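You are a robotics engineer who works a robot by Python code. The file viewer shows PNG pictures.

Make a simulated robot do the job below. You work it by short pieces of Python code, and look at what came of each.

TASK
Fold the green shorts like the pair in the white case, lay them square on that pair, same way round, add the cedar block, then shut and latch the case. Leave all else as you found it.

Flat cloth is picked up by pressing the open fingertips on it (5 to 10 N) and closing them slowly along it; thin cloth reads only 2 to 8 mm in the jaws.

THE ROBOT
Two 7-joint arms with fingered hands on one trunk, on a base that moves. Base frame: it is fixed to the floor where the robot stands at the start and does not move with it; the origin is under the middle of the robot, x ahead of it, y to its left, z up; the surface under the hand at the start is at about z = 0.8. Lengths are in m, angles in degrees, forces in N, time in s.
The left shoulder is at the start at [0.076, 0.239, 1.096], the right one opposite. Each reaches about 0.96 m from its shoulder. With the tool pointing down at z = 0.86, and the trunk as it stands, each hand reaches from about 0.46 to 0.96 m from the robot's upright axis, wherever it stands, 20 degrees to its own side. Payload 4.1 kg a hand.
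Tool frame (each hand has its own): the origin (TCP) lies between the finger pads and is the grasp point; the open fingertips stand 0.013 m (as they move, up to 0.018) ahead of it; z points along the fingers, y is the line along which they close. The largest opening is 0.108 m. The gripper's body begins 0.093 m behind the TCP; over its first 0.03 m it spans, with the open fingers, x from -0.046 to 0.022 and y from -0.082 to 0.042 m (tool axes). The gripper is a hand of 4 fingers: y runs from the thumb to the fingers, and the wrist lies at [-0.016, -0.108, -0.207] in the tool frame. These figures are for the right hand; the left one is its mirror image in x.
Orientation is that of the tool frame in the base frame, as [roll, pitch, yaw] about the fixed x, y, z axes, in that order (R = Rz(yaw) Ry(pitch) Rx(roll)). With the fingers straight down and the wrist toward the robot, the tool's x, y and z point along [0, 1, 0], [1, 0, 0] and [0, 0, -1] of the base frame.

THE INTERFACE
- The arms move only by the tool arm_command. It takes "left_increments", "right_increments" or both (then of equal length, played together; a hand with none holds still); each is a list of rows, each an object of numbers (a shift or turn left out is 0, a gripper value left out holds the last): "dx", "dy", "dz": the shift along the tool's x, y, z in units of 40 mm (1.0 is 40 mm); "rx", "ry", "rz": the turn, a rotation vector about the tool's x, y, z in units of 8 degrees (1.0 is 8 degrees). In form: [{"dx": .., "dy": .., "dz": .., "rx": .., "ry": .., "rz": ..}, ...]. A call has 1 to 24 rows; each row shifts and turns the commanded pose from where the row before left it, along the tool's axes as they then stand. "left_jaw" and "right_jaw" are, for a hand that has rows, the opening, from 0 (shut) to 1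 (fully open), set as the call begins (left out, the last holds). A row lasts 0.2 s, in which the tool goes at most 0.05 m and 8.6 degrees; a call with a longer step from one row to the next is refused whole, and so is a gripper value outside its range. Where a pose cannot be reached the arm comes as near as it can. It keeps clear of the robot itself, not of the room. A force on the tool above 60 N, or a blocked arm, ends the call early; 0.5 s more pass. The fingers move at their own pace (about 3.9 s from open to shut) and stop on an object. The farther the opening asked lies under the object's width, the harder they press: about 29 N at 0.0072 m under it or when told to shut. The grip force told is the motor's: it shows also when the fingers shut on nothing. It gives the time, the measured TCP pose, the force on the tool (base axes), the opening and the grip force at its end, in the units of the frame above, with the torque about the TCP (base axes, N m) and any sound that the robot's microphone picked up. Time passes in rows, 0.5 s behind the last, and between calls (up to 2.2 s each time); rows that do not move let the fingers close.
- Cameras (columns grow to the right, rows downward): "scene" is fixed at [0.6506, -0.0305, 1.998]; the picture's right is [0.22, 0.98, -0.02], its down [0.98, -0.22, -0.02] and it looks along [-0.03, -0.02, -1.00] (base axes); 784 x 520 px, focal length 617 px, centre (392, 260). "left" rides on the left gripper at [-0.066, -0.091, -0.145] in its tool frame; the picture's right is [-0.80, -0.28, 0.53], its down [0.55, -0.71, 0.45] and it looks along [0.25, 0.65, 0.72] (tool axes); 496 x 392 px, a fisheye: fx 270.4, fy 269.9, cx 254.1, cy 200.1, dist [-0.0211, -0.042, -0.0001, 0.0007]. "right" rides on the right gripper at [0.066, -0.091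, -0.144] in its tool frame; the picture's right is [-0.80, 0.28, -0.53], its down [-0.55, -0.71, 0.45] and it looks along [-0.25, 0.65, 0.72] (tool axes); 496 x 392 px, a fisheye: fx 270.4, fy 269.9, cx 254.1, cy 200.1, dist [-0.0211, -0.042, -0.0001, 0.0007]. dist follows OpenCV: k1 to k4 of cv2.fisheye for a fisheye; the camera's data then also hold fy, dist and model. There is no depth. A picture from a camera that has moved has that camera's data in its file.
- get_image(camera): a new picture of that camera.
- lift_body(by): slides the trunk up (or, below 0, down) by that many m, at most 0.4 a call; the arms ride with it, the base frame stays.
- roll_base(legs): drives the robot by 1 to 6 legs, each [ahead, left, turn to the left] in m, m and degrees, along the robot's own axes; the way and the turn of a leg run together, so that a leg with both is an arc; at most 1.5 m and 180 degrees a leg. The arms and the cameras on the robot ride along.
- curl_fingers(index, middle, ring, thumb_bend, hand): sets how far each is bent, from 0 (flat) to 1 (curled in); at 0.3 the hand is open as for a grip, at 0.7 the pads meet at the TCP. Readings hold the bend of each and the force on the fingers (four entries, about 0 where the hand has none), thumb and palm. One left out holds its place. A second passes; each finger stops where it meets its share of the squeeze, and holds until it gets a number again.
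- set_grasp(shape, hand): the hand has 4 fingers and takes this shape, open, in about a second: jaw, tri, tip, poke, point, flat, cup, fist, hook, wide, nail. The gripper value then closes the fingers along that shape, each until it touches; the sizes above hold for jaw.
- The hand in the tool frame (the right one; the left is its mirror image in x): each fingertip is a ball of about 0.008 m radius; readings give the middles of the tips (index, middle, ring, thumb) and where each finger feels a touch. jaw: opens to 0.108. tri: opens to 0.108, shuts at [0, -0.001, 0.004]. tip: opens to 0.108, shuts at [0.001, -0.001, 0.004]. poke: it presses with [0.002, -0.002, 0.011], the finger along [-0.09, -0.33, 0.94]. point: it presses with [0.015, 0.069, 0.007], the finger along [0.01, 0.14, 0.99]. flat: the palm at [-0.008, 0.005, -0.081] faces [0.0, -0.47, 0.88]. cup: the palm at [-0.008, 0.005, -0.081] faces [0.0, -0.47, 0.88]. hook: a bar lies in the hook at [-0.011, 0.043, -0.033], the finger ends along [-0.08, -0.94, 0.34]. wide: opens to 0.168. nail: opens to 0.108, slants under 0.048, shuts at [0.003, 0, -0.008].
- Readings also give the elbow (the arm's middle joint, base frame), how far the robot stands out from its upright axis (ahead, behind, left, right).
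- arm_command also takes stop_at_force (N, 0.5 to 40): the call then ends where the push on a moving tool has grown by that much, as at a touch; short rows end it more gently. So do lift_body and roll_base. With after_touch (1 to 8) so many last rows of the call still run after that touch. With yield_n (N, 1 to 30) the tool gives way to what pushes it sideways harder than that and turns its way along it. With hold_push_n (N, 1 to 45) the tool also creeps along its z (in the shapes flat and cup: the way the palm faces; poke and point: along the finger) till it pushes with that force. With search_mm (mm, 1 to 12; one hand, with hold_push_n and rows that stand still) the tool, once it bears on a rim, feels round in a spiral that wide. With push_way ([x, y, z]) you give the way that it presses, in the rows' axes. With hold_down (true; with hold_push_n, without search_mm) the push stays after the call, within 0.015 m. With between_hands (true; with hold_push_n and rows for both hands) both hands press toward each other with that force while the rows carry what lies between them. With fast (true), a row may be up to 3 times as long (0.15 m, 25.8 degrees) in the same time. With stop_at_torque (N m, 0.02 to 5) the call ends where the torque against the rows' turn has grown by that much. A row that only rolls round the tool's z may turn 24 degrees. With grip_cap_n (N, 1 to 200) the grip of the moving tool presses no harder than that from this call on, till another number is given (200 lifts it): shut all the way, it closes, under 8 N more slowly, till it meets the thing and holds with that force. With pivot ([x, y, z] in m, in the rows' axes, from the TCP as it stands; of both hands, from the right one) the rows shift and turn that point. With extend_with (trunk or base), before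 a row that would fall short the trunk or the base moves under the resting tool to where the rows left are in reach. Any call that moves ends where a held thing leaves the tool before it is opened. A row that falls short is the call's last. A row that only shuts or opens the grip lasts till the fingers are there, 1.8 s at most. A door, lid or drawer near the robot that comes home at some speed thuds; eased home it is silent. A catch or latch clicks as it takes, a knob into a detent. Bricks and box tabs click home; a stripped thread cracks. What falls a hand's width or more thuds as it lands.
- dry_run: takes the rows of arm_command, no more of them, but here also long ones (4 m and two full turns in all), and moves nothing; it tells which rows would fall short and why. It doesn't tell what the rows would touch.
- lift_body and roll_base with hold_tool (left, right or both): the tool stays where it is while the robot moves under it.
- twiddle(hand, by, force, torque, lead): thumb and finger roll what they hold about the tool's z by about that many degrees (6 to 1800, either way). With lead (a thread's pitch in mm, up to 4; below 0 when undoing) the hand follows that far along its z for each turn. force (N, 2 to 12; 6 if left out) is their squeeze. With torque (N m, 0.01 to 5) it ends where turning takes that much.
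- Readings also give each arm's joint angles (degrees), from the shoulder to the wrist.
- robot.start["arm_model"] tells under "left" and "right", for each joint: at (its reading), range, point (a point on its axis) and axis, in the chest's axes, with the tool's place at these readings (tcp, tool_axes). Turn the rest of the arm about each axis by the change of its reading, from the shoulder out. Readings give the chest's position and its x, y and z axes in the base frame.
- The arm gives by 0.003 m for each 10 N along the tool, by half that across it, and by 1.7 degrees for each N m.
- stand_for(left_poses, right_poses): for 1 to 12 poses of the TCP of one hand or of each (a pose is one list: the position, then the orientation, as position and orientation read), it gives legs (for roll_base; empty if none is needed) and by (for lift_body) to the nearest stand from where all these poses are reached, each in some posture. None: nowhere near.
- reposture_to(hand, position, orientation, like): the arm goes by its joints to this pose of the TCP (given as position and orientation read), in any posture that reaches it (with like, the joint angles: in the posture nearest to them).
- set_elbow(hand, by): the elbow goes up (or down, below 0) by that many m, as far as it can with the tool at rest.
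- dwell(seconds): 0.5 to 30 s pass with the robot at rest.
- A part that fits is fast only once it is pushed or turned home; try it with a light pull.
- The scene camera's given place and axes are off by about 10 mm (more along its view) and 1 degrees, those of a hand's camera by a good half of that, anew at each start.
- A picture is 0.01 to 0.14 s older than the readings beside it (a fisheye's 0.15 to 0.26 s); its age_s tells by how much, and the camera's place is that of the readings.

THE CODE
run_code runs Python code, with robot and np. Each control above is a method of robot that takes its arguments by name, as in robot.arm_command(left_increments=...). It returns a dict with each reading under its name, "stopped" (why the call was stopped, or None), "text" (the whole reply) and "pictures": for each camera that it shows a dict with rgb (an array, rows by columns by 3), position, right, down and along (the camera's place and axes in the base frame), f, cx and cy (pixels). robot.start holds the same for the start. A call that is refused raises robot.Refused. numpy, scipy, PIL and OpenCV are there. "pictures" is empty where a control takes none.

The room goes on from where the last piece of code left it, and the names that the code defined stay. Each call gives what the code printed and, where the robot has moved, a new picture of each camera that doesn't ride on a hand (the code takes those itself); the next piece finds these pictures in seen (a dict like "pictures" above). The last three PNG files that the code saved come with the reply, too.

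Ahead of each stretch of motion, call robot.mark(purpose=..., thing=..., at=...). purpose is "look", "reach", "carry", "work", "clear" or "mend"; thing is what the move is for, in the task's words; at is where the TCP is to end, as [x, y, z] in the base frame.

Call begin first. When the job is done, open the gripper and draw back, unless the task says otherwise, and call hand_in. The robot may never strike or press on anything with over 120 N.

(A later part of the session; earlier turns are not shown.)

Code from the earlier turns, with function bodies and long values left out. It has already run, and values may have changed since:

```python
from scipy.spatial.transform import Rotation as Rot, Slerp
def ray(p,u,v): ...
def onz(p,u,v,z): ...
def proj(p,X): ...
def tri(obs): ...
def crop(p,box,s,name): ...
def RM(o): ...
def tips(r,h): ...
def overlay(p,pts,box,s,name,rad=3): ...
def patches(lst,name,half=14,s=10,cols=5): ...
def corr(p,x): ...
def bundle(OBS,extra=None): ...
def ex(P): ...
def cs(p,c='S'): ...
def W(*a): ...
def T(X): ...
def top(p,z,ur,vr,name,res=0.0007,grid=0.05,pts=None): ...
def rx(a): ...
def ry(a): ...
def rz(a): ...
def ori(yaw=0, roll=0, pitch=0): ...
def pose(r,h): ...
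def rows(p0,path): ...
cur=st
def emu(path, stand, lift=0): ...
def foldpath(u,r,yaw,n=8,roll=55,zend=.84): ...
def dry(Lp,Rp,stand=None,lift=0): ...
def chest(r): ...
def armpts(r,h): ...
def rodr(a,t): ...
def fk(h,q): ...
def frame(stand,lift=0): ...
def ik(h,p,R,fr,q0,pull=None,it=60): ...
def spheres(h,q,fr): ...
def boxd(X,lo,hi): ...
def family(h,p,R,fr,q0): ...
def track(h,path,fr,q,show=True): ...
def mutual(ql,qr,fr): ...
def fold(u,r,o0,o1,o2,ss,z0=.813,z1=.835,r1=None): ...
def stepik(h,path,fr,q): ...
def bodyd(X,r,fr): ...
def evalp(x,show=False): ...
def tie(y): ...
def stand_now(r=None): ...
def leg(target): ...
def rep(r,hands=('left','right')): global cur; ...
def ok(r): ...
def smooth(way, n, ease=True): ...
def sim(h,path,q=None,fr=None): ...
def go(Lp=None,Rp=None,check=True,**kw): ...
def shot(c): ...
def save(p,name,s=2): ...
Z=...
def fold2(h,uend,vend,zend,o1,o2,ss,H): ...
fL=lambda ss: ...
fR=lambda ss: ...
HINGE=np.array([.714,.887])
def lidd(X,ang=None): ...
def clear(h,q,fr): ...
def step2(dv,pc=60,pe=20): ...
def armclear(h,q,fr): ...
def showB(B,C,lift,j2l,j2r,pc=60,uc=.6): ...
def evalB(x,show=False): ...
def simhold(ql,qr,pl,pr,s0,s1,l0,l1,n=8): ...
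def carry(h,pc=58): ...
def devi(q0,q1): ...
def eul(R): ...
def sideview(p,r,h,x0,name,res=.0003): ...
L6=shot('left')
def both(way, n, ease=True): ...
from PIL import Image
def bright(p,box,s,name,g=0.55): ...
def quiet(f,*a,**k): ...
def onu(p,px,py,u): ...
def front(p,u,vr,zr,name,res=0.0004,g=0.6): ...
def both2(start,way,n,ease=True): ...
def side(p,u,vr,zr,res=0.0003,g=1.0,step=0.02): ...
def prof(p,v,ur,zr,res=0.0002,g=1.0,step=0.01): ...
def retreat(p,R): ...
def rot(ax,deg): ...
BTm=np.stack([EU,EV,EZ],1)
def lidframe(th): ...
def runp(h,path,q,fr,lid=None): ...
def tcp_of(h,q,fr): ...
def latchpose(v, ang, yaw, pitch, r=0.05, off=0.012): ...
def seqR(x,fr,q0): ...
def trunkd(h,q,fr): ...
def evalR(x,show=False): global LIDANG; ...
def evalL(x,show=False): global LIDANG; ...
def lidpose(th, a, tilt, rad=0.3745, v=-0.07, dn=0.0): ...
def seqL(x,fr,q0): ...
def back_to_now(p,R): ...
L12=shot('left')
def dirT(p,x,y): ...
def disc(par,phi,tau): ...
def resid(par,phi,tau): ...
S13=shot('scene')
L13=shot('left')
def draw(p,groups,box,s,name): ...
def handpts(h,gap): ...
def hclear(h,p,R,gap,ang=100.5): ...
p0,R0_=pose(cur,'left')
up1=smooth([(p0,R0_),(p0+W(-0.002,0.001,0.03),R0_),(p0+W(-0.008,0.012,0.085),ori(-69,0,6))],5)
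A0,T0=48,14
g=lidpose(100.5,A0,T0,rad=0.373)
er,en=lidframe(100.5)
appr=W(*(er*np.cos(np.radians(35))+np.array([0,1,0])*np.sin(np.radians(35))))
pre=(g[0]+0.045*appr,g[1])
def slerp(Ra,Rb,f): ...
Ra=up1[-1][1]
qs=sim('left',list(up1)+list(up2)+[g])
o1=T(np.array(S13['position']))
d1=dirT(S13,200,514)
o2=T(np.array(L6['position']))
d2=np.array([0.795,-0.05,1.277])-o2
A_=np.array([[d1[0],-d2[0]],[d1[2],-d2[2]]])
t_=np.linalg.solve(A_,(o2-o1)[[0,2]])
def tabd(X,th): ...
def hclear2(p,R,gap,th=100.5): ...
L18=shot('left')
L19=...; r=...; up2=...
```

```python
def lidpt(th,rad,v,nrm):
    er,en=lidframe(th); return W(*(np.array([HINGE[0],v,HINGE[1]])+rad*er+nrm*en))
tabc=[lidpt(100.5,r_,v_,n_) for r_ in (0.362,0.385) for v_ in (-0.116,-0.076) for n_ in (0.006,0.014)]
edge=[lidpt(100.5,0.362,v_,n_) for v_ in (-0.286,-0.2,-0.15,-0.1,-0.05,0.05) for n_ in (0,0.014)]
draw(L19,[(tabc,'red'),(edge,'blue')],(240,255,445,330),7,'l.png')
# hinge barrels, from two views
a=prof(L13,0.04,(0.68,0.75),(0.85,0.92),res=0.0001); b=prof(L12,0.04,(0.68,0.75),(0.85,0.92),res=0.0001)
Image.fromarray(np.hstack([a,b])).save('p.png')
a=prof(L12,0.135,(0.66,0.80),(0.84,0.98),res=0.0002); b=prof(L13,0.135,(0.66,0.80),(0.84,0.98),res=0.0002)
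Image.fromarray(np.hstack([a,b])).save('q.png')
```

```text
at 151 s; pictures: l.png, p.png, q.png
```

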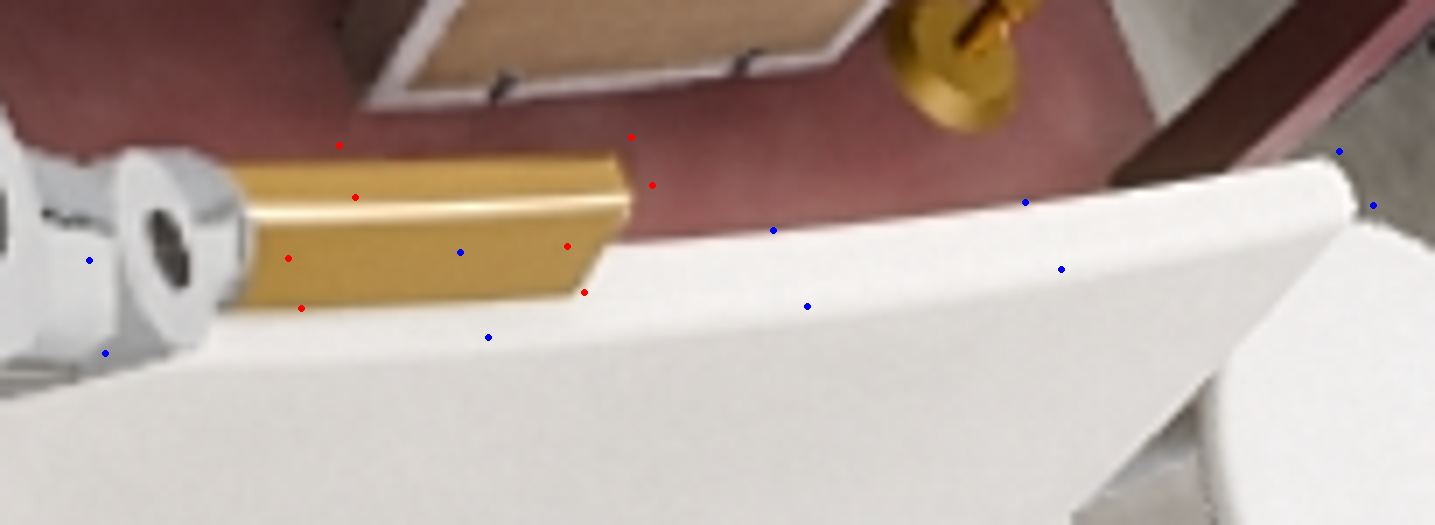

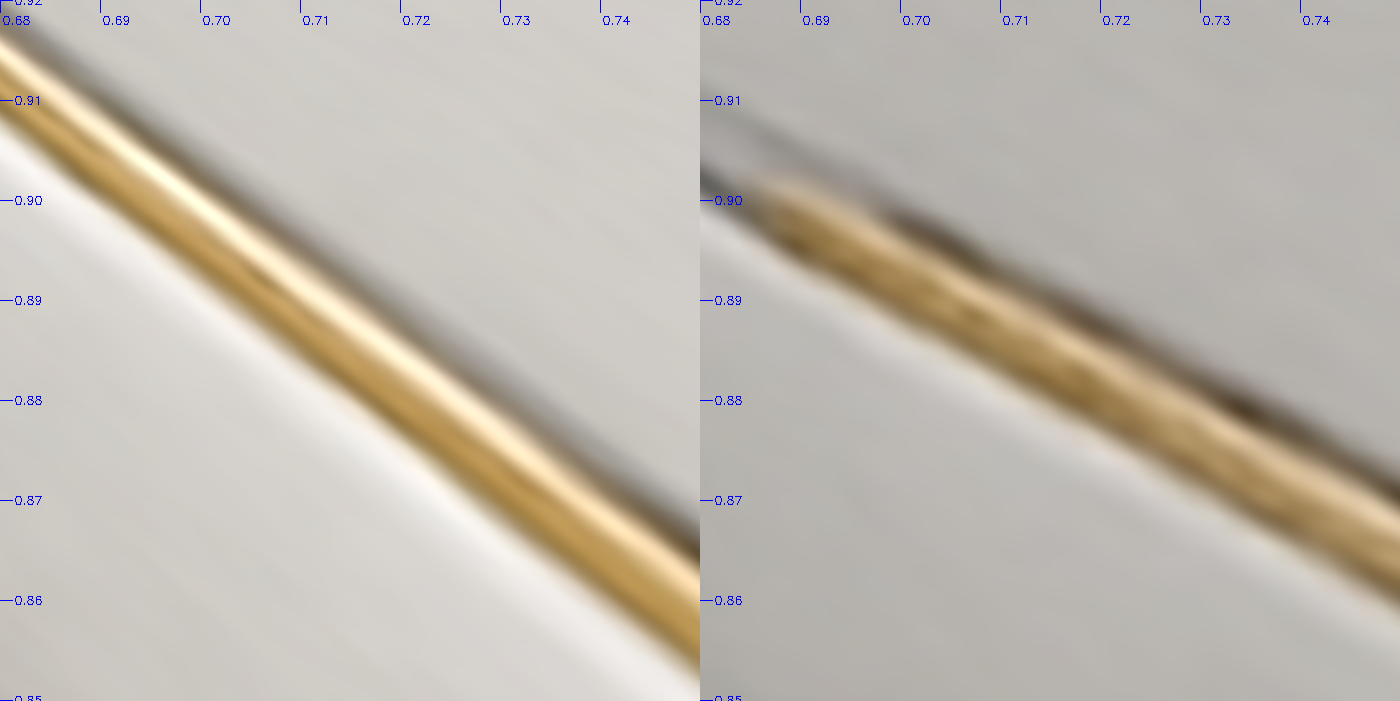

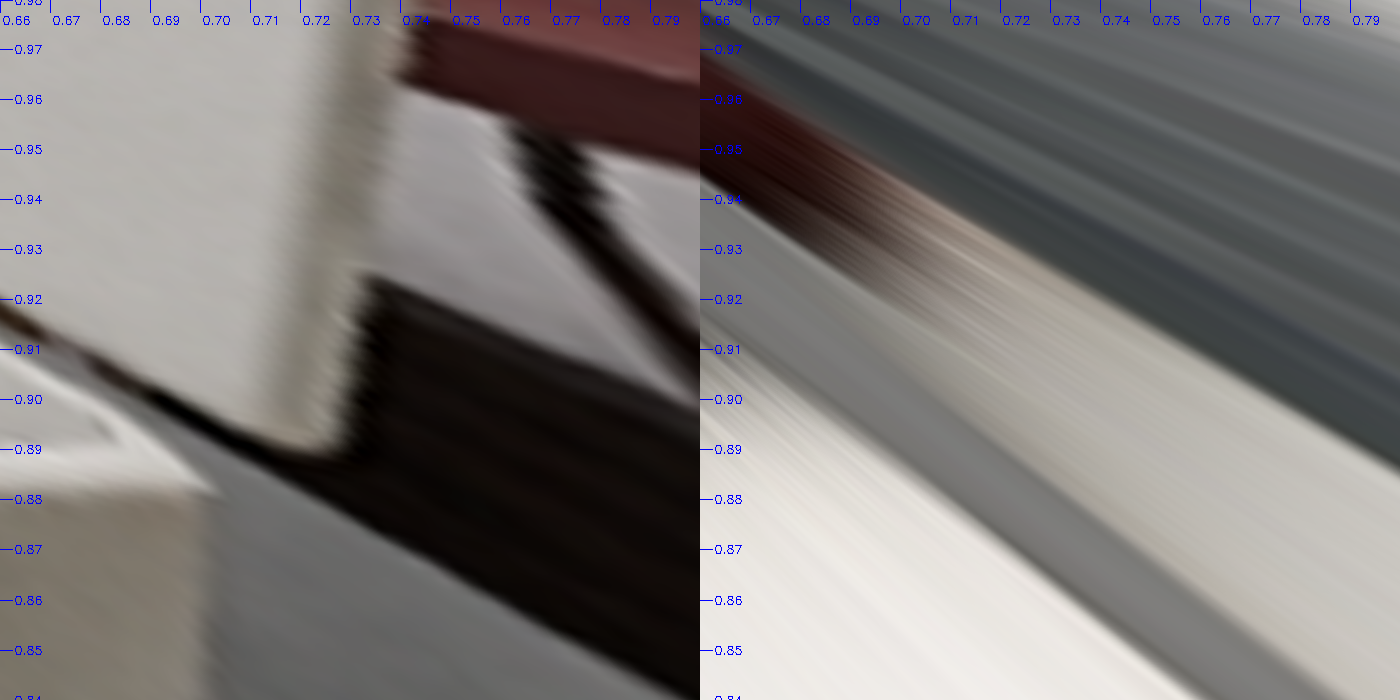

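```python
HINGE=np.array([0.7135,0.8865])
fr=chest(cur); qR=np.array(cur['right_joint angles'])
def arcpose(th,a1,t1,pw=1.0,dn=0):
    f=1-th/100.5; return lidpose(th,A0+(a1-A0)*f,T0+(t1-T0)*f**pw,rad=0.3725,dn=dn)
for a1,t1,pw in ((48,-35,1),(48,-45,1),(40,-45,1),(40,-40,0.8)):
    q=np.array(cur['left_joint angles']); print(a1,t1,pw)
    for th in np.linspace(100.5,0,21):
        p,R=arcpose(th,a1,t1,pw); q,e=ik('left',p,R,fr,q,it=20); LIDANG=th
        if th<71 and round(th/5.025)%2==0:
            c=clear('left',q,fr); X=(p+handpts('left',0.015)@R.T)@BTm
            print('  %3.0f'%th,np.round(q),'%.4f'%e,np.round(spheres('left',q,fr)[0][4],2),'table %.3f stand %.3f trunk %.3f'%(c['table'],c['stand'],trunkd('left',q,fr)),'mut',mutual(q,qR,fr),'latch %.3f'%boxd(X,(0.285,0.035,0.84),(0.35,0.07,0.879)).min())
LIDANG=100.5
```

```text
48 -35 1
   70 [ 60.  13. -26. 109.  10. -86.  83.] 0.0000 [0.43 0.29 1.05] table 0.183 stand 0.070 trunk 0.165 mut 0.359 latch 0.415
   60 [ 55.  13. -33. 119.   3. -87.  82.] 0.0000 [0.41 0.3  1.02] table 0.147 stand 0.038 trunk 0.153 mut 0.355 latch 0.362
   50 [ 49.  13. -42. 125.  -6. -85.  80.] 0.0000 [0.39 0.32 0.98] table 0.113 stand 0.002 trunk 0.140 mut 0.307 latch 0.308
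   40 [ 44.  13. -52. 129. -16. -82.  79.] 0.0000 [0.37 0.34 0.95] table 0.082 stand 0.007 trunk 0.127 mut 0.263 latch 0.252
   30 [ 38.  15. -61. 128. -28. -76.  79.] 0.0000 [0.34 0.36 0.92] table 0.055 stand 0.053 trunk 0.116 mut 0.216 latch 0.195
   20 [ 33.  17. -69. 125. -39. -70.  80.] 0.0000 [0.32 0.39 0.9 ] table 0.035 stand 0.102 trunk 0.110 mut 0.168 latch 0.138
   10 [ 29.  19. -75. 117. -51. -64.  84.] 0.0000 [0.3  0.41 0.89] table 0.023 stand 0.162 trunk 0.094 mut 0.139 latch 0.081
    0 [ 27.  19. -79. 108. -62. -60.  89.] 0.0000 [0.29 0.43 0.88] table 0.012 stand 0.225 trunk 0.086 mut 0.12 latch 0.028
48 -45 1
   70 [ 61.  13. -25. 109.  14. -87.  81.] 0.0000 [0.43 0.29 1.05] table 0.187 stand 0.078 trunk 0.167 mut 0.359 latch 0.417
   60 [ 56.  13. -31. 118.   8. -88.  80.] 0.0000 [0.41 0.3  1.02] table 0.154 stand 0.046 trunk 0.156 mut 0.36 latch 0.366
   50 [ 51.  13. -39. 125.   2. -87.  78.] 0.0000 [0.4  0.31 0.99] table 0.122 stand 0.005 trunk 0.144 mut 0.324 latch 0.312
   40 [ 46.  13. -48. 130.  -7. -85.  76.] 0.0000 [0.38 0.33 0.96] table 0.091 stand 0.007 trunk 0.132 mut 0.282 latch 0.257
   30 [ 40.  14. -58. 130. -17. -81.  75.] 0.0000 [0.35 0.35 0.93] table 0.065 stand 0.043 trunk 0.121 mut 0.232 latch 0.201
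   20 [ 36.  16. -67. 128. -27. -75.  74.] 0.0000 [0.33 0.38 0.91] table 0.045 stand 0.094 trunk 0.113 mut 0.181 latch 0.147
   10 [ 32.  17. -74. 122. -37. -70.  75.] 0.0000 [0.31 0.4  0.9 ] table 0.031 stand 0.152 trunk 0.099 mut 0.143 latch 0.091
    0 [ 29.  18. -78. 113. -46. -65.  78.] 0.0000 [0.3  0.41 0.89] table 0.022 stand 0.213 trunk 0.095 mut 0.123 latch 0.046
40 -45 1
   70 [ 62.  13. -25. 108.  14. -89.  81.] 0.0000 [0.43 0.29 1.06] table 0.195 stand 0.073 trunk 0.169 mut 0.359 latch 0.419
   60 [ 58.  13. -32. 118.   8. -91.  80.] 0.0000 [0.42 0.3  1.03] table 0.164 stand 0.042 trunk 0.159 mut 0.359 latch 0.367
   50 [ 53.  13. -40. 125.   1. -92.  79.] 0.0000 [0.4  0.31 1.  ] table 0.134 stand -0.006 trunk 0.148 mut 0.315 latch 0.314
   40 [ 49.  13. -50. 129.  -8. -91.  78.] 0.0000 [0.38 0.32 0.98] table 0.106 stand -0.007 trunk 0.137 mut 0.274 latch 0.258
   30 [ 44.  13. -61. 129. -18. -89.  77.] 0.0000 [0.37 0.33 0.95] table 0.081 stand 0.035 trunk 0.126 mut 0.223 latch 0.203
   20 [ 40.  14. -70. 126. -29. -86.  78.] 0.0000 [0.35 0.35 0.93] table 0.060 stand 0.089 trunk 0.105 mut 0.167 latch 0.148
   10 [ 37.  15. -78. 120. -38. -83.  80.] 0.0000 [0.33 0.37 0.91] table 0.045 stand 0.148 trunk 0.089 mut 0.124 latch 0.094
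    0 [ 35.  15. -84. 111. -46. -79.  83.] 0.0000 [0.32 0.38 0.9 ] table 0.035 stand 0.205 trunk 0.083 mut 0.102 latch 0.051
40 -40 0.8
   70 [ 63.  13. -24. 107.  17. -90.  80.] 0.0000 [0.43 0.29 1.07] table 0.200 stand 0.080 trunk 0.170 mut 0.359 latch 0.420
   60 [ 58.  13. -30. 117.  11. -92.  79.] 0.0000 [0.42 0.29 1.03] table 0.167 stand 0.047 trunk 0.160 mut 0.359 latch 0.368
   50 [ 54.  12. -39. 125.   3. -92.  78.] 0.0000 [0.4 0.3 1. ] table 0.136 stand -0.005 trunk 0.149 mut 0.319 latch 0.314
   40 [ 49.  13. -50. 129.  -7. -91.  78.] 0.0000 [0.38 0.32 0.98] table 0.106 stand -0.007 trunk 0.136 mut 0.275 latch 0.259
   30 [ 44.  13. -61. 129. -19. -89.  77.] 0.0000 [0.36 0.33 0.95] table 0.079 stand 0.037 trunk 0.124 mut 0.221 latch 0.202
   20 [ 40.  14. -71. 126. -32. -85.  79.] 0.0000 [0.34 0.36 0.92] table 0.056 stand 0.092 trunk 0.104 mut 0.164 latch 0.147
   10 [ 36.  16. -79. 119. -43. -81.  82.] 0.0000 [0.33 0.37 0.91] table 0.041 stand 0.156 trunk 0.088 mut 0.122 latch 0.090
    0 [ 33.  16. -85. 109. -53. -77.  87.] 0.0000 [0.31 0.39 0.9 ] table 0.030 stand 0.221 trunk 0.076 mut 0.099 latch 0.042
at 151 s; pictures: none, as the robot has not moved
```

```python
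def arcp(th,dn=0.0,rad=0.3725):
    f=1-th/100.5; a=np.interp(th,[0,35,100.5],[39,48,48])
    return lidpose(th,a,T0+(-45-T0)*f,rad=rad,dn=dn)
g=arcp(100.5); print(T(g[0]))
Lp=smooth([pose(cur,'left'),g],4)
r=go(Lp,None,left_jaw=0.27)
if r is not None and r['stopped'] is None:
    L20=shot('left')
    r=robot.arm_command(left_increments=Z(1),left_jaw=0.0,grip_cap_n=10); rep(r)
    L21=shot('left'); S21=shot('scene')
    def inlid(X,th):
        er,en=lidframe(th); Y=T(X)-np.array([HINGE[0],0,HINGE[1]]); return np.round([Y@er,Y[1],Y@en],4)
    print([inlid(x,100.5).tolist() for x in tips(cur,'left')])
    a=draw(L20,[],(190,170,330,320),5,None); b=draw(L21,[],(190,170,330,320),5,None)
    Image.fromarray(np.hstack([a,b])).save('l.png'); crop(S21,(180,360,330,470),7,'c.png')
```

```text
[ 0.7912 -0.0656  1.255 ]
t 153.2 stopped: None stand [ -0.068   0.206 -19.75 ] chest z 1.2072
left [ 0.7913 -0.0649  1.2546] q [79.3, 14.3, -17.1, 62.8, 24.0, -76.5, 81.5] elbow [0.46 0.26 1.18] F [ 2.   1.7 -1.9] gap 0.0298 grip 0.2 [0.0, 0.0, 0.0, 0.1, 0.0, 0.1] {'wall': 0.399, 'table': 0.311, 'case': 0.242, 'lid': 0.013, 'stand': 0.216}
right [ 0.2388 -0.1723  0.8955] q [-34.6, 27.2, -12.5, 129.6, -29.1, 4.9, 46.7] elbow [-0.32 -0.11  0.92] F [ 0.9  0.3 -0.3] gap 0.0296 grip 0.0 [0.0, 0.1, 0.0, 0.0, 0.0, 0.0] {'wall': 0.831, 'table': 0.121, 'case': 0.138, 'lid': 0.495, 'stand': -0.058}
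  > left joints allow a turn about the tool's z of: [90.0, -40.0]
  > stops so far: 1
t 156.2 stopped: None stand [ -0.068   0.206 -19.75 ] chest z 1.2072
left [ 0.791  -0.065   1.2549] q [79.3, 14.4, -17.1, 63.1, 24.0, -76.7, 81.5] elbow [0.46 0.26 1.18] F [ 3.1 -0.  -1.8] gap 0.0039 grip 10.1 [5.6, 3.6, 1.1, 0.1, 8.6, 0.1] {'wall': 0.399, 'table': 0.311, 'case': 0.242, 'lid': 0.014, 'stand': 0.216}
right [ 0.239  -0.1725  0.8954] q [-34.7, 27.2, -12.5, 129.7, -29.1, 5.0, 46.7] elbow [-0.32 -0.11  0.92] F [ 0.6  0.5 -0.1] gap 0.0296 grip 0.0 [0.0, 0.0, 0.0, 0.0, 0.0, 0.0] {'wall': 0.831, 'table': 0.122, 'case': 0.138, 'lid': 0.495, 'stand': -0.058}
  > left joints allow a turn about the tool's z of: [90.0, -40.0]
  > stops so far: 1
[[0.3819, -0.0726, 0.0171], [0.3669, -0.0608, 0.0178], [0.3567, -0.0444, 0.0212], [0.3726, -0.0697, -0.0044]]
at 156 s; pictures: scene, l.png, c.png
```

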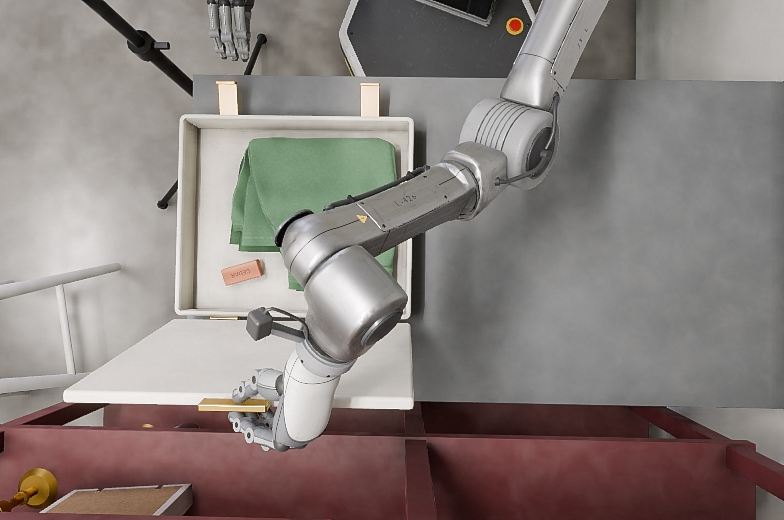

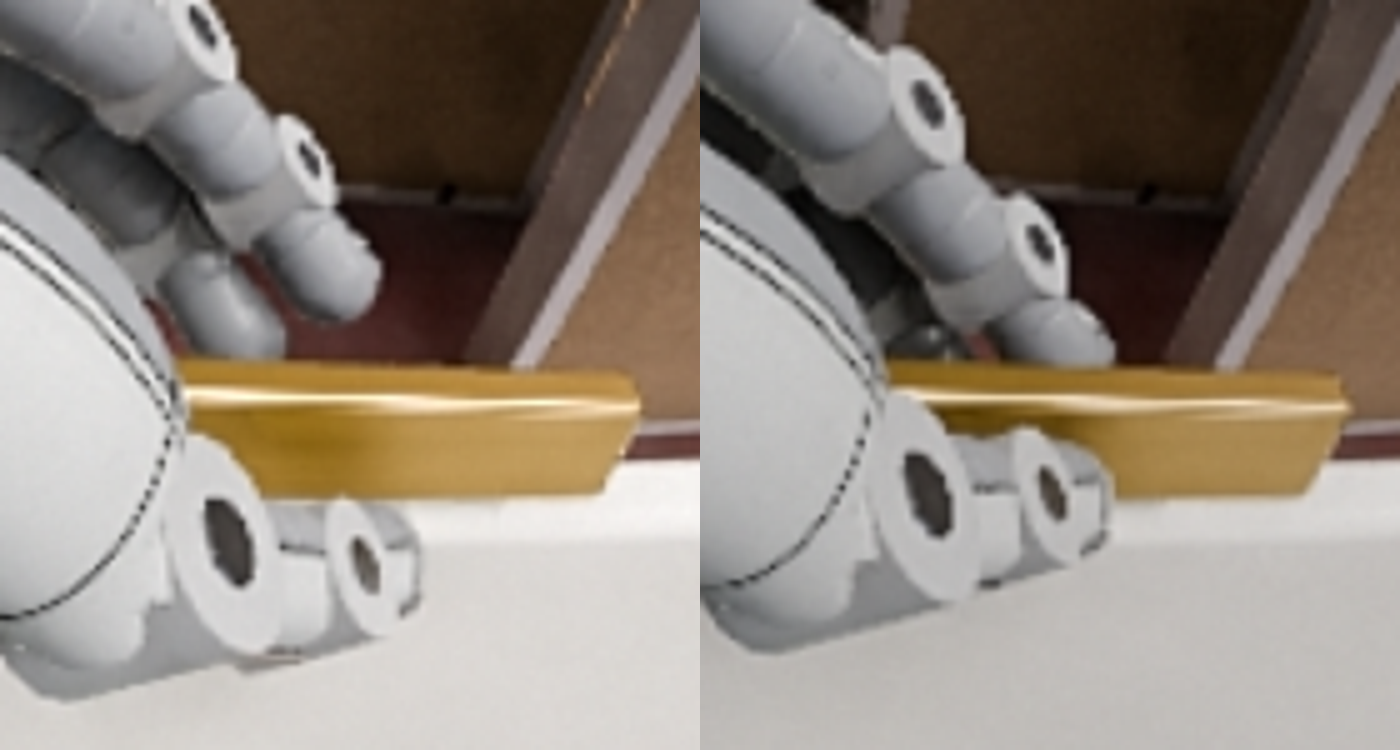

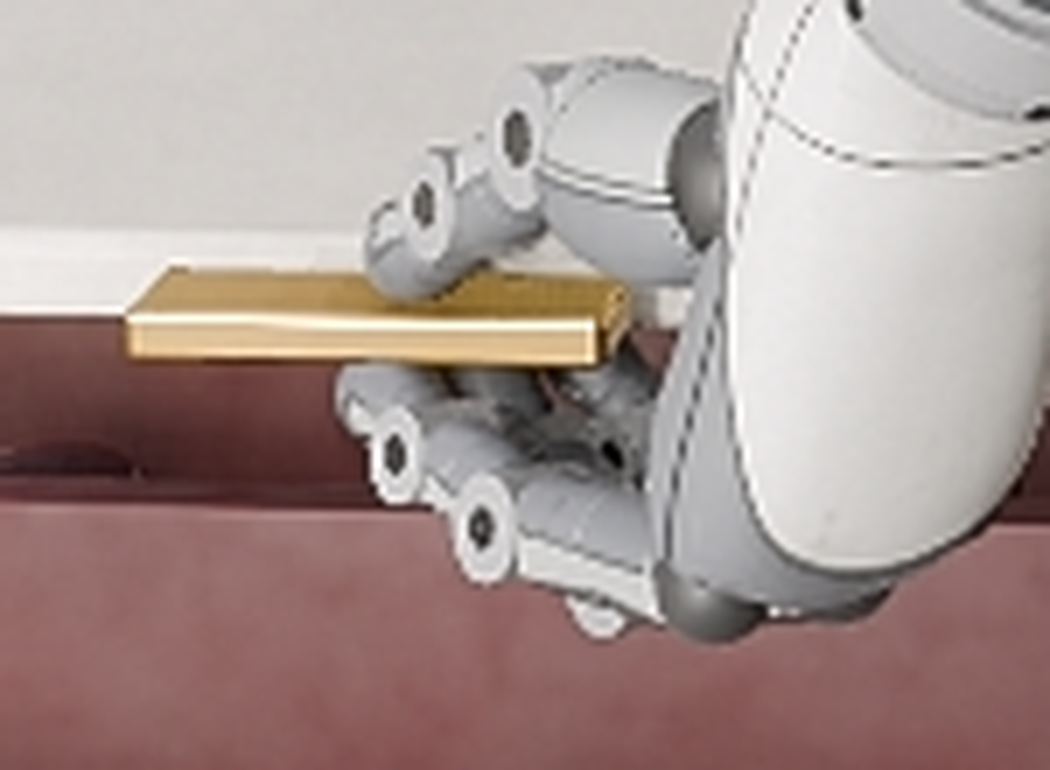

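```python
def ease(n,a=0.35,b=0.35):
    t=np.linspace(0,1,n+1); w=np.minimum(1,np.minimum(a+3*(t[:-1]+0.5/n),b+3*(1-t[:-1]-0.5/n))); return np.cumsum(w)/w.sum()
ths=100.5+(72-100.5)*ease(10)
Lp=[arcp(t) for t in ths]
robot.mark(purpose='work',thing='lid of the white case',at=[float(x) for x in arcp(0)[0]])
r=go(Lp,None); LIDANG=72
L22=shot('left'); S22=shot('scene'); R22=shot('right')
print([inlid(x,72).tolist() for x in tips(cur,'left')], cur['left_ft_torque'])
save(L22,'l.png'); save(R22,'r.png')
```

```text
t 158.7 stopped: None stand [ -0.068   0.206 -19.75 ] chest z 1.2073
left [ 0.6064 -0.0664  1.2472] q [62.4, 13.5, -24.4, 107.7, 14.6, -88.2, 82.3] elbow [0.43 0.29 1.06] F [ 3.5  5.  -1.8] gap 0.0046 grip 9.9 [4.1, 6.1, 0.0, 0.0, 9.2, 0.1] {'wall': 0.396, 'table': 0.197, 'case': 0.161, 'lid': 0.144, 'stand': 0.08}
right [ 0.239  -0.172   0.8956] q [-34.6, 27.2, -12.5, 129.6, -29.1, 4.9, 46.7] elbow [-0.32 -0.11  0.92] F [ 0.5  1.  -0.2] gap 0.0296 grip 0.1 [0.0, 0.0, 0.0, 0.1, 0.0, 0.1] {'wall': 0.831, 'table': 0.122, 'case': 0.138, 'lid': 0.495, 'stand': -0.058}
  > left joints allow a turn about the tool's z of: [80.0, -40.0]
  > stops so far: 1
[[0.3795, -0.0749, 0.0163], [0.3664, -0.0631, 0.0176], [0.355, -0.0474, 0.0191], [0.3748, -0.0681, -0.0057]] [-0.03, -0.07, -0.23]
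at 159 s; pictures: scene, l.png, r.png
```

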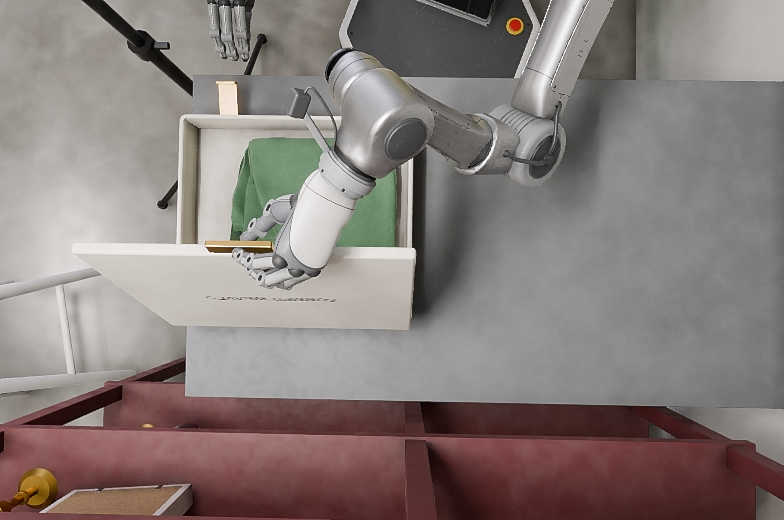

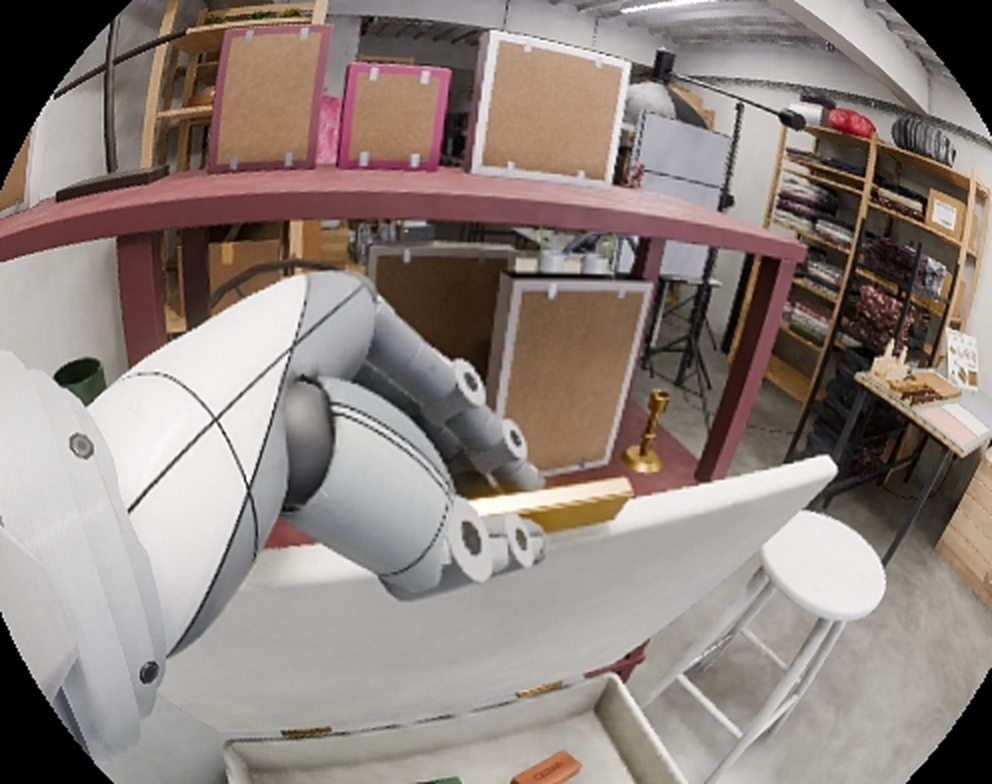

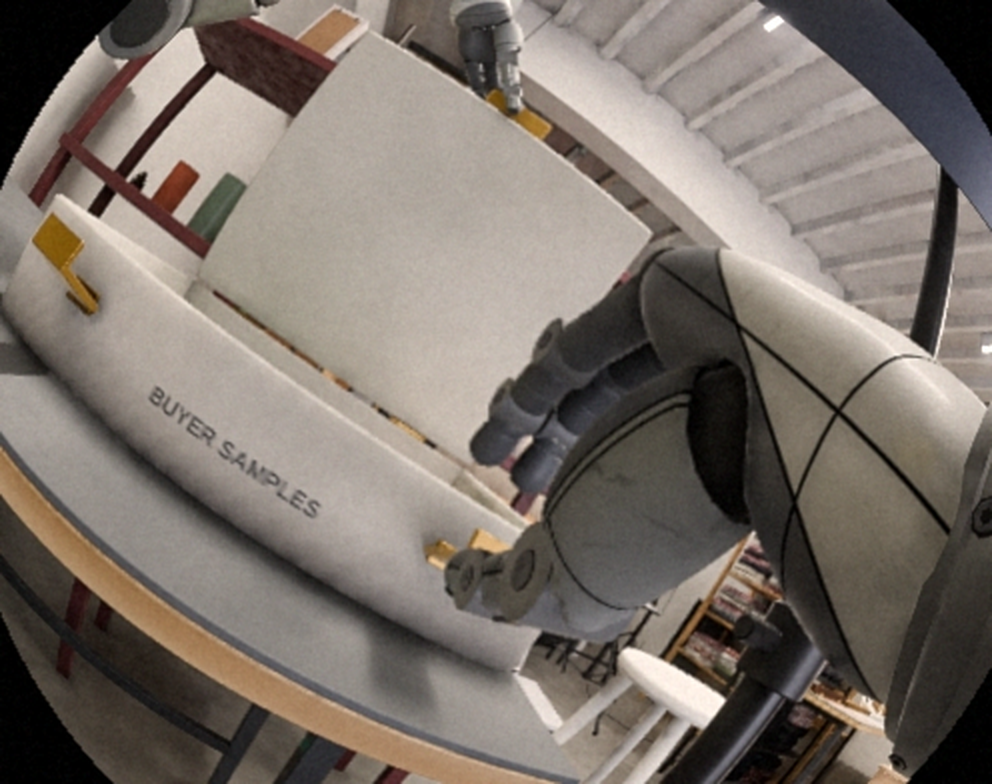

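```python
def tabov(p,th,box,s,name=None,extra=[]):
    tabc=[lidpt(th,r_,v_,n_) for r_ in (0.362,0.383) for v_ in (-0.116,-0.036) for n_ in (0.006,0.014)]
    edge=[lidpt(th,0.362,v_,n_) for v_ in (-0.286,-0.2,-0.15,0.05,0.135) for n_ in (0,0.014)]
    return draw(p,[(tabc,'red'),(edge,'blue'),(tips(cur,'left'),'green')],box,s,name)
tabov(L22,71.4,(210,200,430,320),6,'l.png'); tabov(S22,71.4,(180,200,320,300),8,'c.png'); tabov(R22,71.4,(210,10,340,130),8,'r.png');
```

```text
at 159 s; pictures: l.png, c.png, r.png
```

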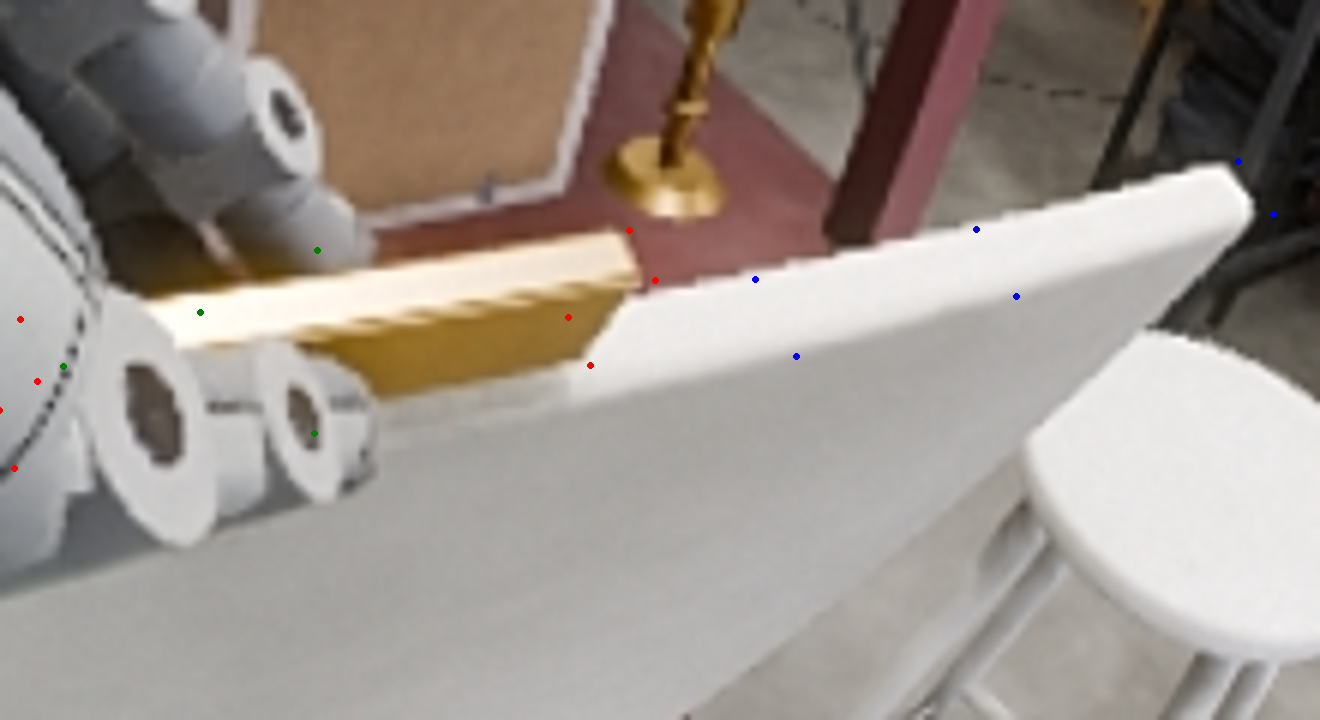

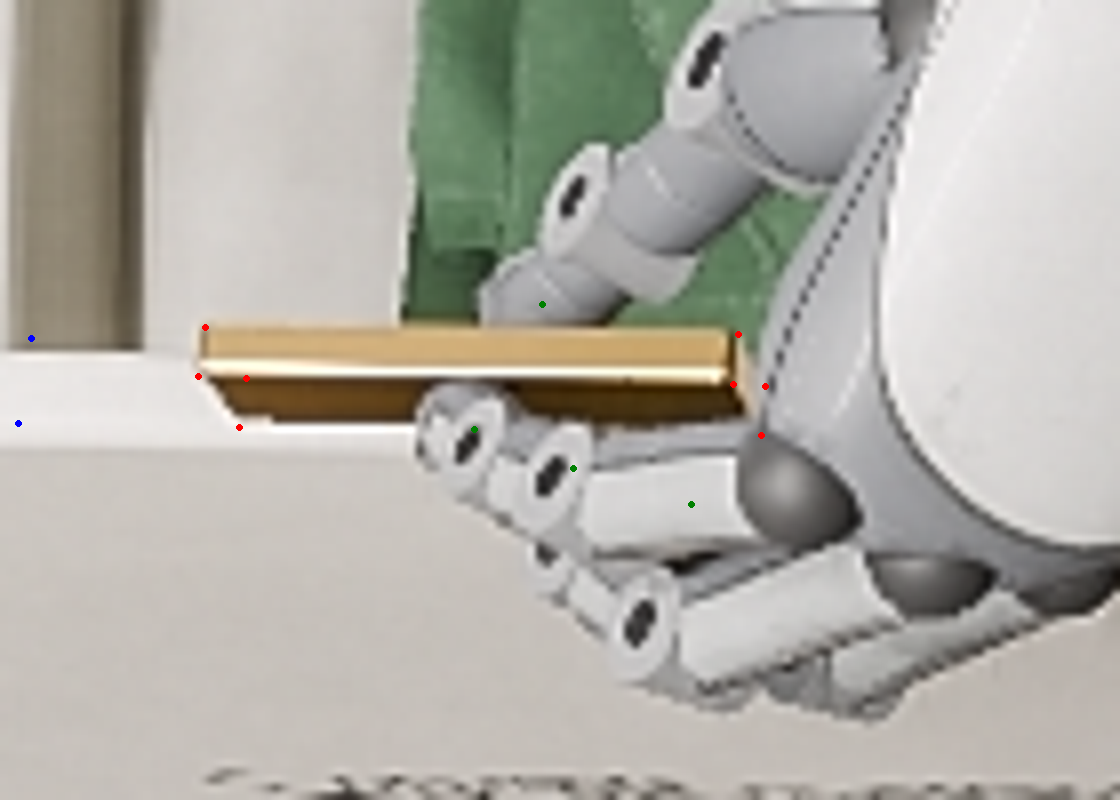

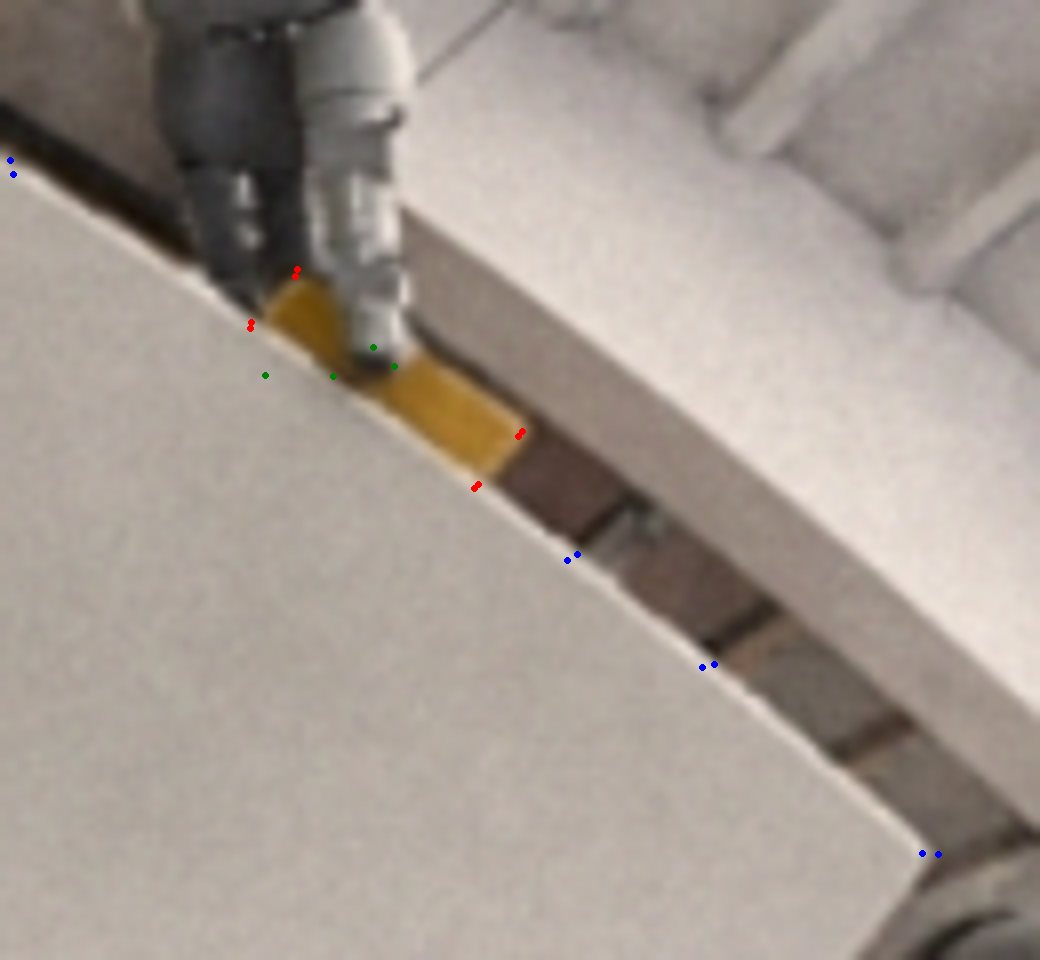

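```python
def paneld(X,vend=-0.02,z0=1.2):
    e=np.array([0.236,0.972,0]); n=np.array([0.972,-0.236,0]); Y=X-np.array([0.212,-0.316,0])
    return boxd(np.stack([Y@e,Y@n,Y[:,2]],1),(-0.4,-0.25,z0),((vend+0.316)/0.972,0.02,2))
q=np.array(cur['left_joint angles']); fr=chest(cur)
for th in range(70,24,-5):
    p,R=arcp(th,rad=0.372); q,e=ik('left',p,R,fr,q,it=20)
    X=(p+handpts('left',0.01)@R.T)@BTm; P_,r_=spheres('left',q,fr)
    print(th,'hand %.3f arm %.3f'%(paneld(X).min(),(paneld(P_)-r_).min()),'| far end 0.04: %.3f %.3f'%(paneld(X,0.04).min(),(paneld(P_,0.04)-r_).min()),np.round(P_[[11,12,14]],2).tolist())
```

```text
70 hand 0.147 arm 0.107 | far end 0.04: 0.134 0.064 [[0.42, 0.07, 1.3], [0.46, 0.1, 1.33], [0.47, -0.0, 1.35]]
65 hand 0.114 arm 0.090 | far end 0.04: 0.100 0.040 [[0.39, 0.08, 1.28], [0.43, 0.1, 1.32], [0.43, 0.0, 1.34]]
60 hand 0.083 arm 0.077 | far end 0.04: 0.068 0.021 [[0.37, 0.08, 1.26], [0.41, 0.11, 1.3], [0.4, 0.0, 1.32]]
55 hand 0.054 arm 0.053 | far end 0.04: 0.037 0.008 [[0.34, 0.08, 1.24], [0.38, 0.11, 1.28], [0.37, 0.01, 1.29]]
50 hand 0.028 arm 0.029 | far end 0.04: 0.008 0.005 [[0.32, 0.09, 1.22], [0.36, 0.11, 1.25], [0.34, 0.01, 1.27]]
45 hand 0.015 arm 0.014 | far end 0.04: 0.000 -0.016 [[0.3, 0.09, 1.19], [0.33, 0.11, 1.23], [0.32, 0.01, 1.24]]
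40 hand 0.009 arm 0.008 | far end 0.04: 0.000 -0.022 [[0.28, 0.09, 1.16], [0.31, 0.11, 1.21], [0.29, 0.01, 1.21]]
35 hand 0.013 arm 0.009 | far end 0.04: 0.000 -0.004 [[0.26, 0.09, 1.13], [0.29, 0.11, 1.18], [0.27, 0.01, 1.18]]
30 hand 0.026 arm 0.030 | far end 0.04: 0.023 0.019 [[0.24, 0.09, 1.11], [0.27, 0.11, 1.15], [0.25, 0.01, 1.15]]
25 hand 0.048 arm 0.061 | far end 0.04: 0.042 0.033 [[0.22, 0.09, 1.08], [0.25, 0.1, 1.13], [0.23, 0.0, 1.12]]
at 159 s; pictures: none, as the robot has not moved
```

```python
pR,RR=pose(cur,'right')
def campose(pic,p_old,R_old,p,R):
    M=R@R_old.T; c=dict(pic); c['position']=p+M@(np.array(pic['position'])-p_old)
    for k in ('right','down','along'): c[k]=M@np.array(pic[k])
    return c
ends=np.array([W(0.212+0.243*(v+0.316),v,1.22) for v in (-0.15,-0.05,0.02,0.1)])
qR=np.array(cur['right_joint angles'])
for yaw,spin,pit in ((0,0,75),(0,-20,70),(0,20,70),(0,-30,65),(0,30,65),(10,20,72),(10,-20,72),(0,25,75),(0,-25,75)):
    R=ori(yaw,0,pit)@rot([0,0,1],spin); p=W(0.24,-0.19,0.885)
    c=campose(R22,pR,RR,p,R); qs,e=runp('right',smooth([(pR,RR),(p,R)],5),qR,fr)
    print(yaw,spin,pit,np.round(proj(c,ends)).tolist(),np.round(qs[-1]),np.round(spheres('right',qs[-1],fr)[0][4],2),'trunk %.3f'%trunkd('right',qs[-1],fr))
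```

```text
0 0 75 [[322.0, 29.0], [261.0, 2.0], [221.0, -12.0], [181.0, -21.0]] [-31.  12.  -5. 114. -23.  35.  36.] [-0.28 -0.04  0.87] trunk 0.081
0 -20 70 [[389.0, 71.0], [336.0, 33.0], [301.0, 13.0], [265.0, -4.0]] [-30.  23.  -5. 115. -29.  35.  31.] [-0.29 -0.11  0.89] trunk 0.136
0 20 70 [[269.0, -24.0], [196.0, -40.0], [150.0, -42.0], [106.0, -38.0]] [-35.   7.  -7. 121. -20.  20.  45.] [-0.28  0.01  0.88] trunk 0.040
0 -30 65 [[425.0, 90.0], [374.0, 48.0], [341.0, 26.0], [308.0, 7.0]] [-30.  32.  -7. 117. -33.  31.  32.] [-0.3  -0.16  0.92] trunk 0.175
0 30 65 [[245.0, -52.0], [165.0, -60.0], [117.0, -54.0], [74.0, -39.0]] [-36.   5.  -8. 126. -21.   7.  50.] [-0.28  0.02  0.88] trunk 0.025
10 20 72 [[263.0, -15.0], [191.0, -22.0], [146.0, -20.0], [105.0, -13.0]] [-32.  17.  -8. 117. -16.  26.  49.] [-0.29 -0.06  0.88] trunk 0.101
10 -20 72 [[383.0, 79.0], [328.0, 50.0], [293.0, 35.0], [258.0, 23.0]] [-27.  30.  -7. 109. -26.  45.  33.] [-0.28 -0.16  0.9 ] trunk 0.167
0 25 75 [[239.0, -19.0], [167.0, -30.0], [122.0, -29.0], [80.0, -21.0]] [-34.   2.  -6. 119. -17.  24.  45.] [-0.26  0.03  0.87] trunk 0.013
0 -25 75 [[389.0, 95.0], [340.0, 57.0], [307.0, 36.0], [274.0, 17.0]] [-29.  22.  -4. 111. -30.  43.  26.] [-0.28 -0.1   0.88] trunk 0.129
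at 159 s; pictures: none, as the robot has not moved
```

```python
tgtR=(W(0.24,-0.178,0.885),ori(9,0,72)@rot([0,0,1],-22))
Rp=smooth([pose(cur,'right'),tgtR],6)
qs=sim('right',Rp)
X=(tgtR[0]+handpts('right',0.03)@tgtR[1].T)@BTm
print('pole',np.hypot(X[:,0]-0.23,X[:,1]+0.34).min(),'table',boxd(X,(0.25,-0.3,0.76),(0.87,0.85,0.8)).min())
robot.mark(purpose='look',thing='panel of the floor stand beside the lid\'s path',at=[float(x) for x in tgtR[0]])
r=go(None,Rp)
R23=shot('right'); draw(R23,[(ends,'red')],(0,0,496,392),3,'r.png');
```

```text
sim right end q [-27.  29.  -7. 111. -27.  44.  32.] elbow [-0.29 -0.15  0.9 ] err 0.0 {'wall': 0.831, 'table': 0.101, 'case': 0.134, 'lid': 0.447, 'stand': -0.058}
pole 0.10555796122278736 table 0.053302491250464545
t 161.2 stopped: None stand [ -0.068   0.206 -19.75 ] chest z 1.2073
left [ 0.6061 -0.0666  1.2472] q [62.4, 13.5, -24.4, 107.8, 14.8, -88.3, 82.2] elbow [0.43 0.29 1.06] F [ 2.5  5.2 -2.6] gap 0.0046 grip 9.7 [3.2, 4.8, 0.3, 0.1, 8.4, 0.0] {'wall': 0.396, 'table': 0.197, 'case': 0.161, 'lid': 0.014, 'stand': 0.08}
right [ 0.2405 -0.1781  0.8841] q [-27.7, 29.3, -7.4, 111.1, -26.8, 43.7, 31.1] elbow [-0.29 -0.15  0.9 ] F [ 0.3  1.5 -1.4] gap 0.0296 grip 0.1 [0.0, 0.0, 0.0, 0.0, 0.0, 0.0] {'wall': 0.832, 'table': 0.103, 'case': 0.138, 'lid': 0.461, 'stand': -0.058}
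  > right joints allow a turn about the tool's z of: [90.0, -170.0]
  > stops so far: 1
at 161 s; pictures: scene, r.png
```

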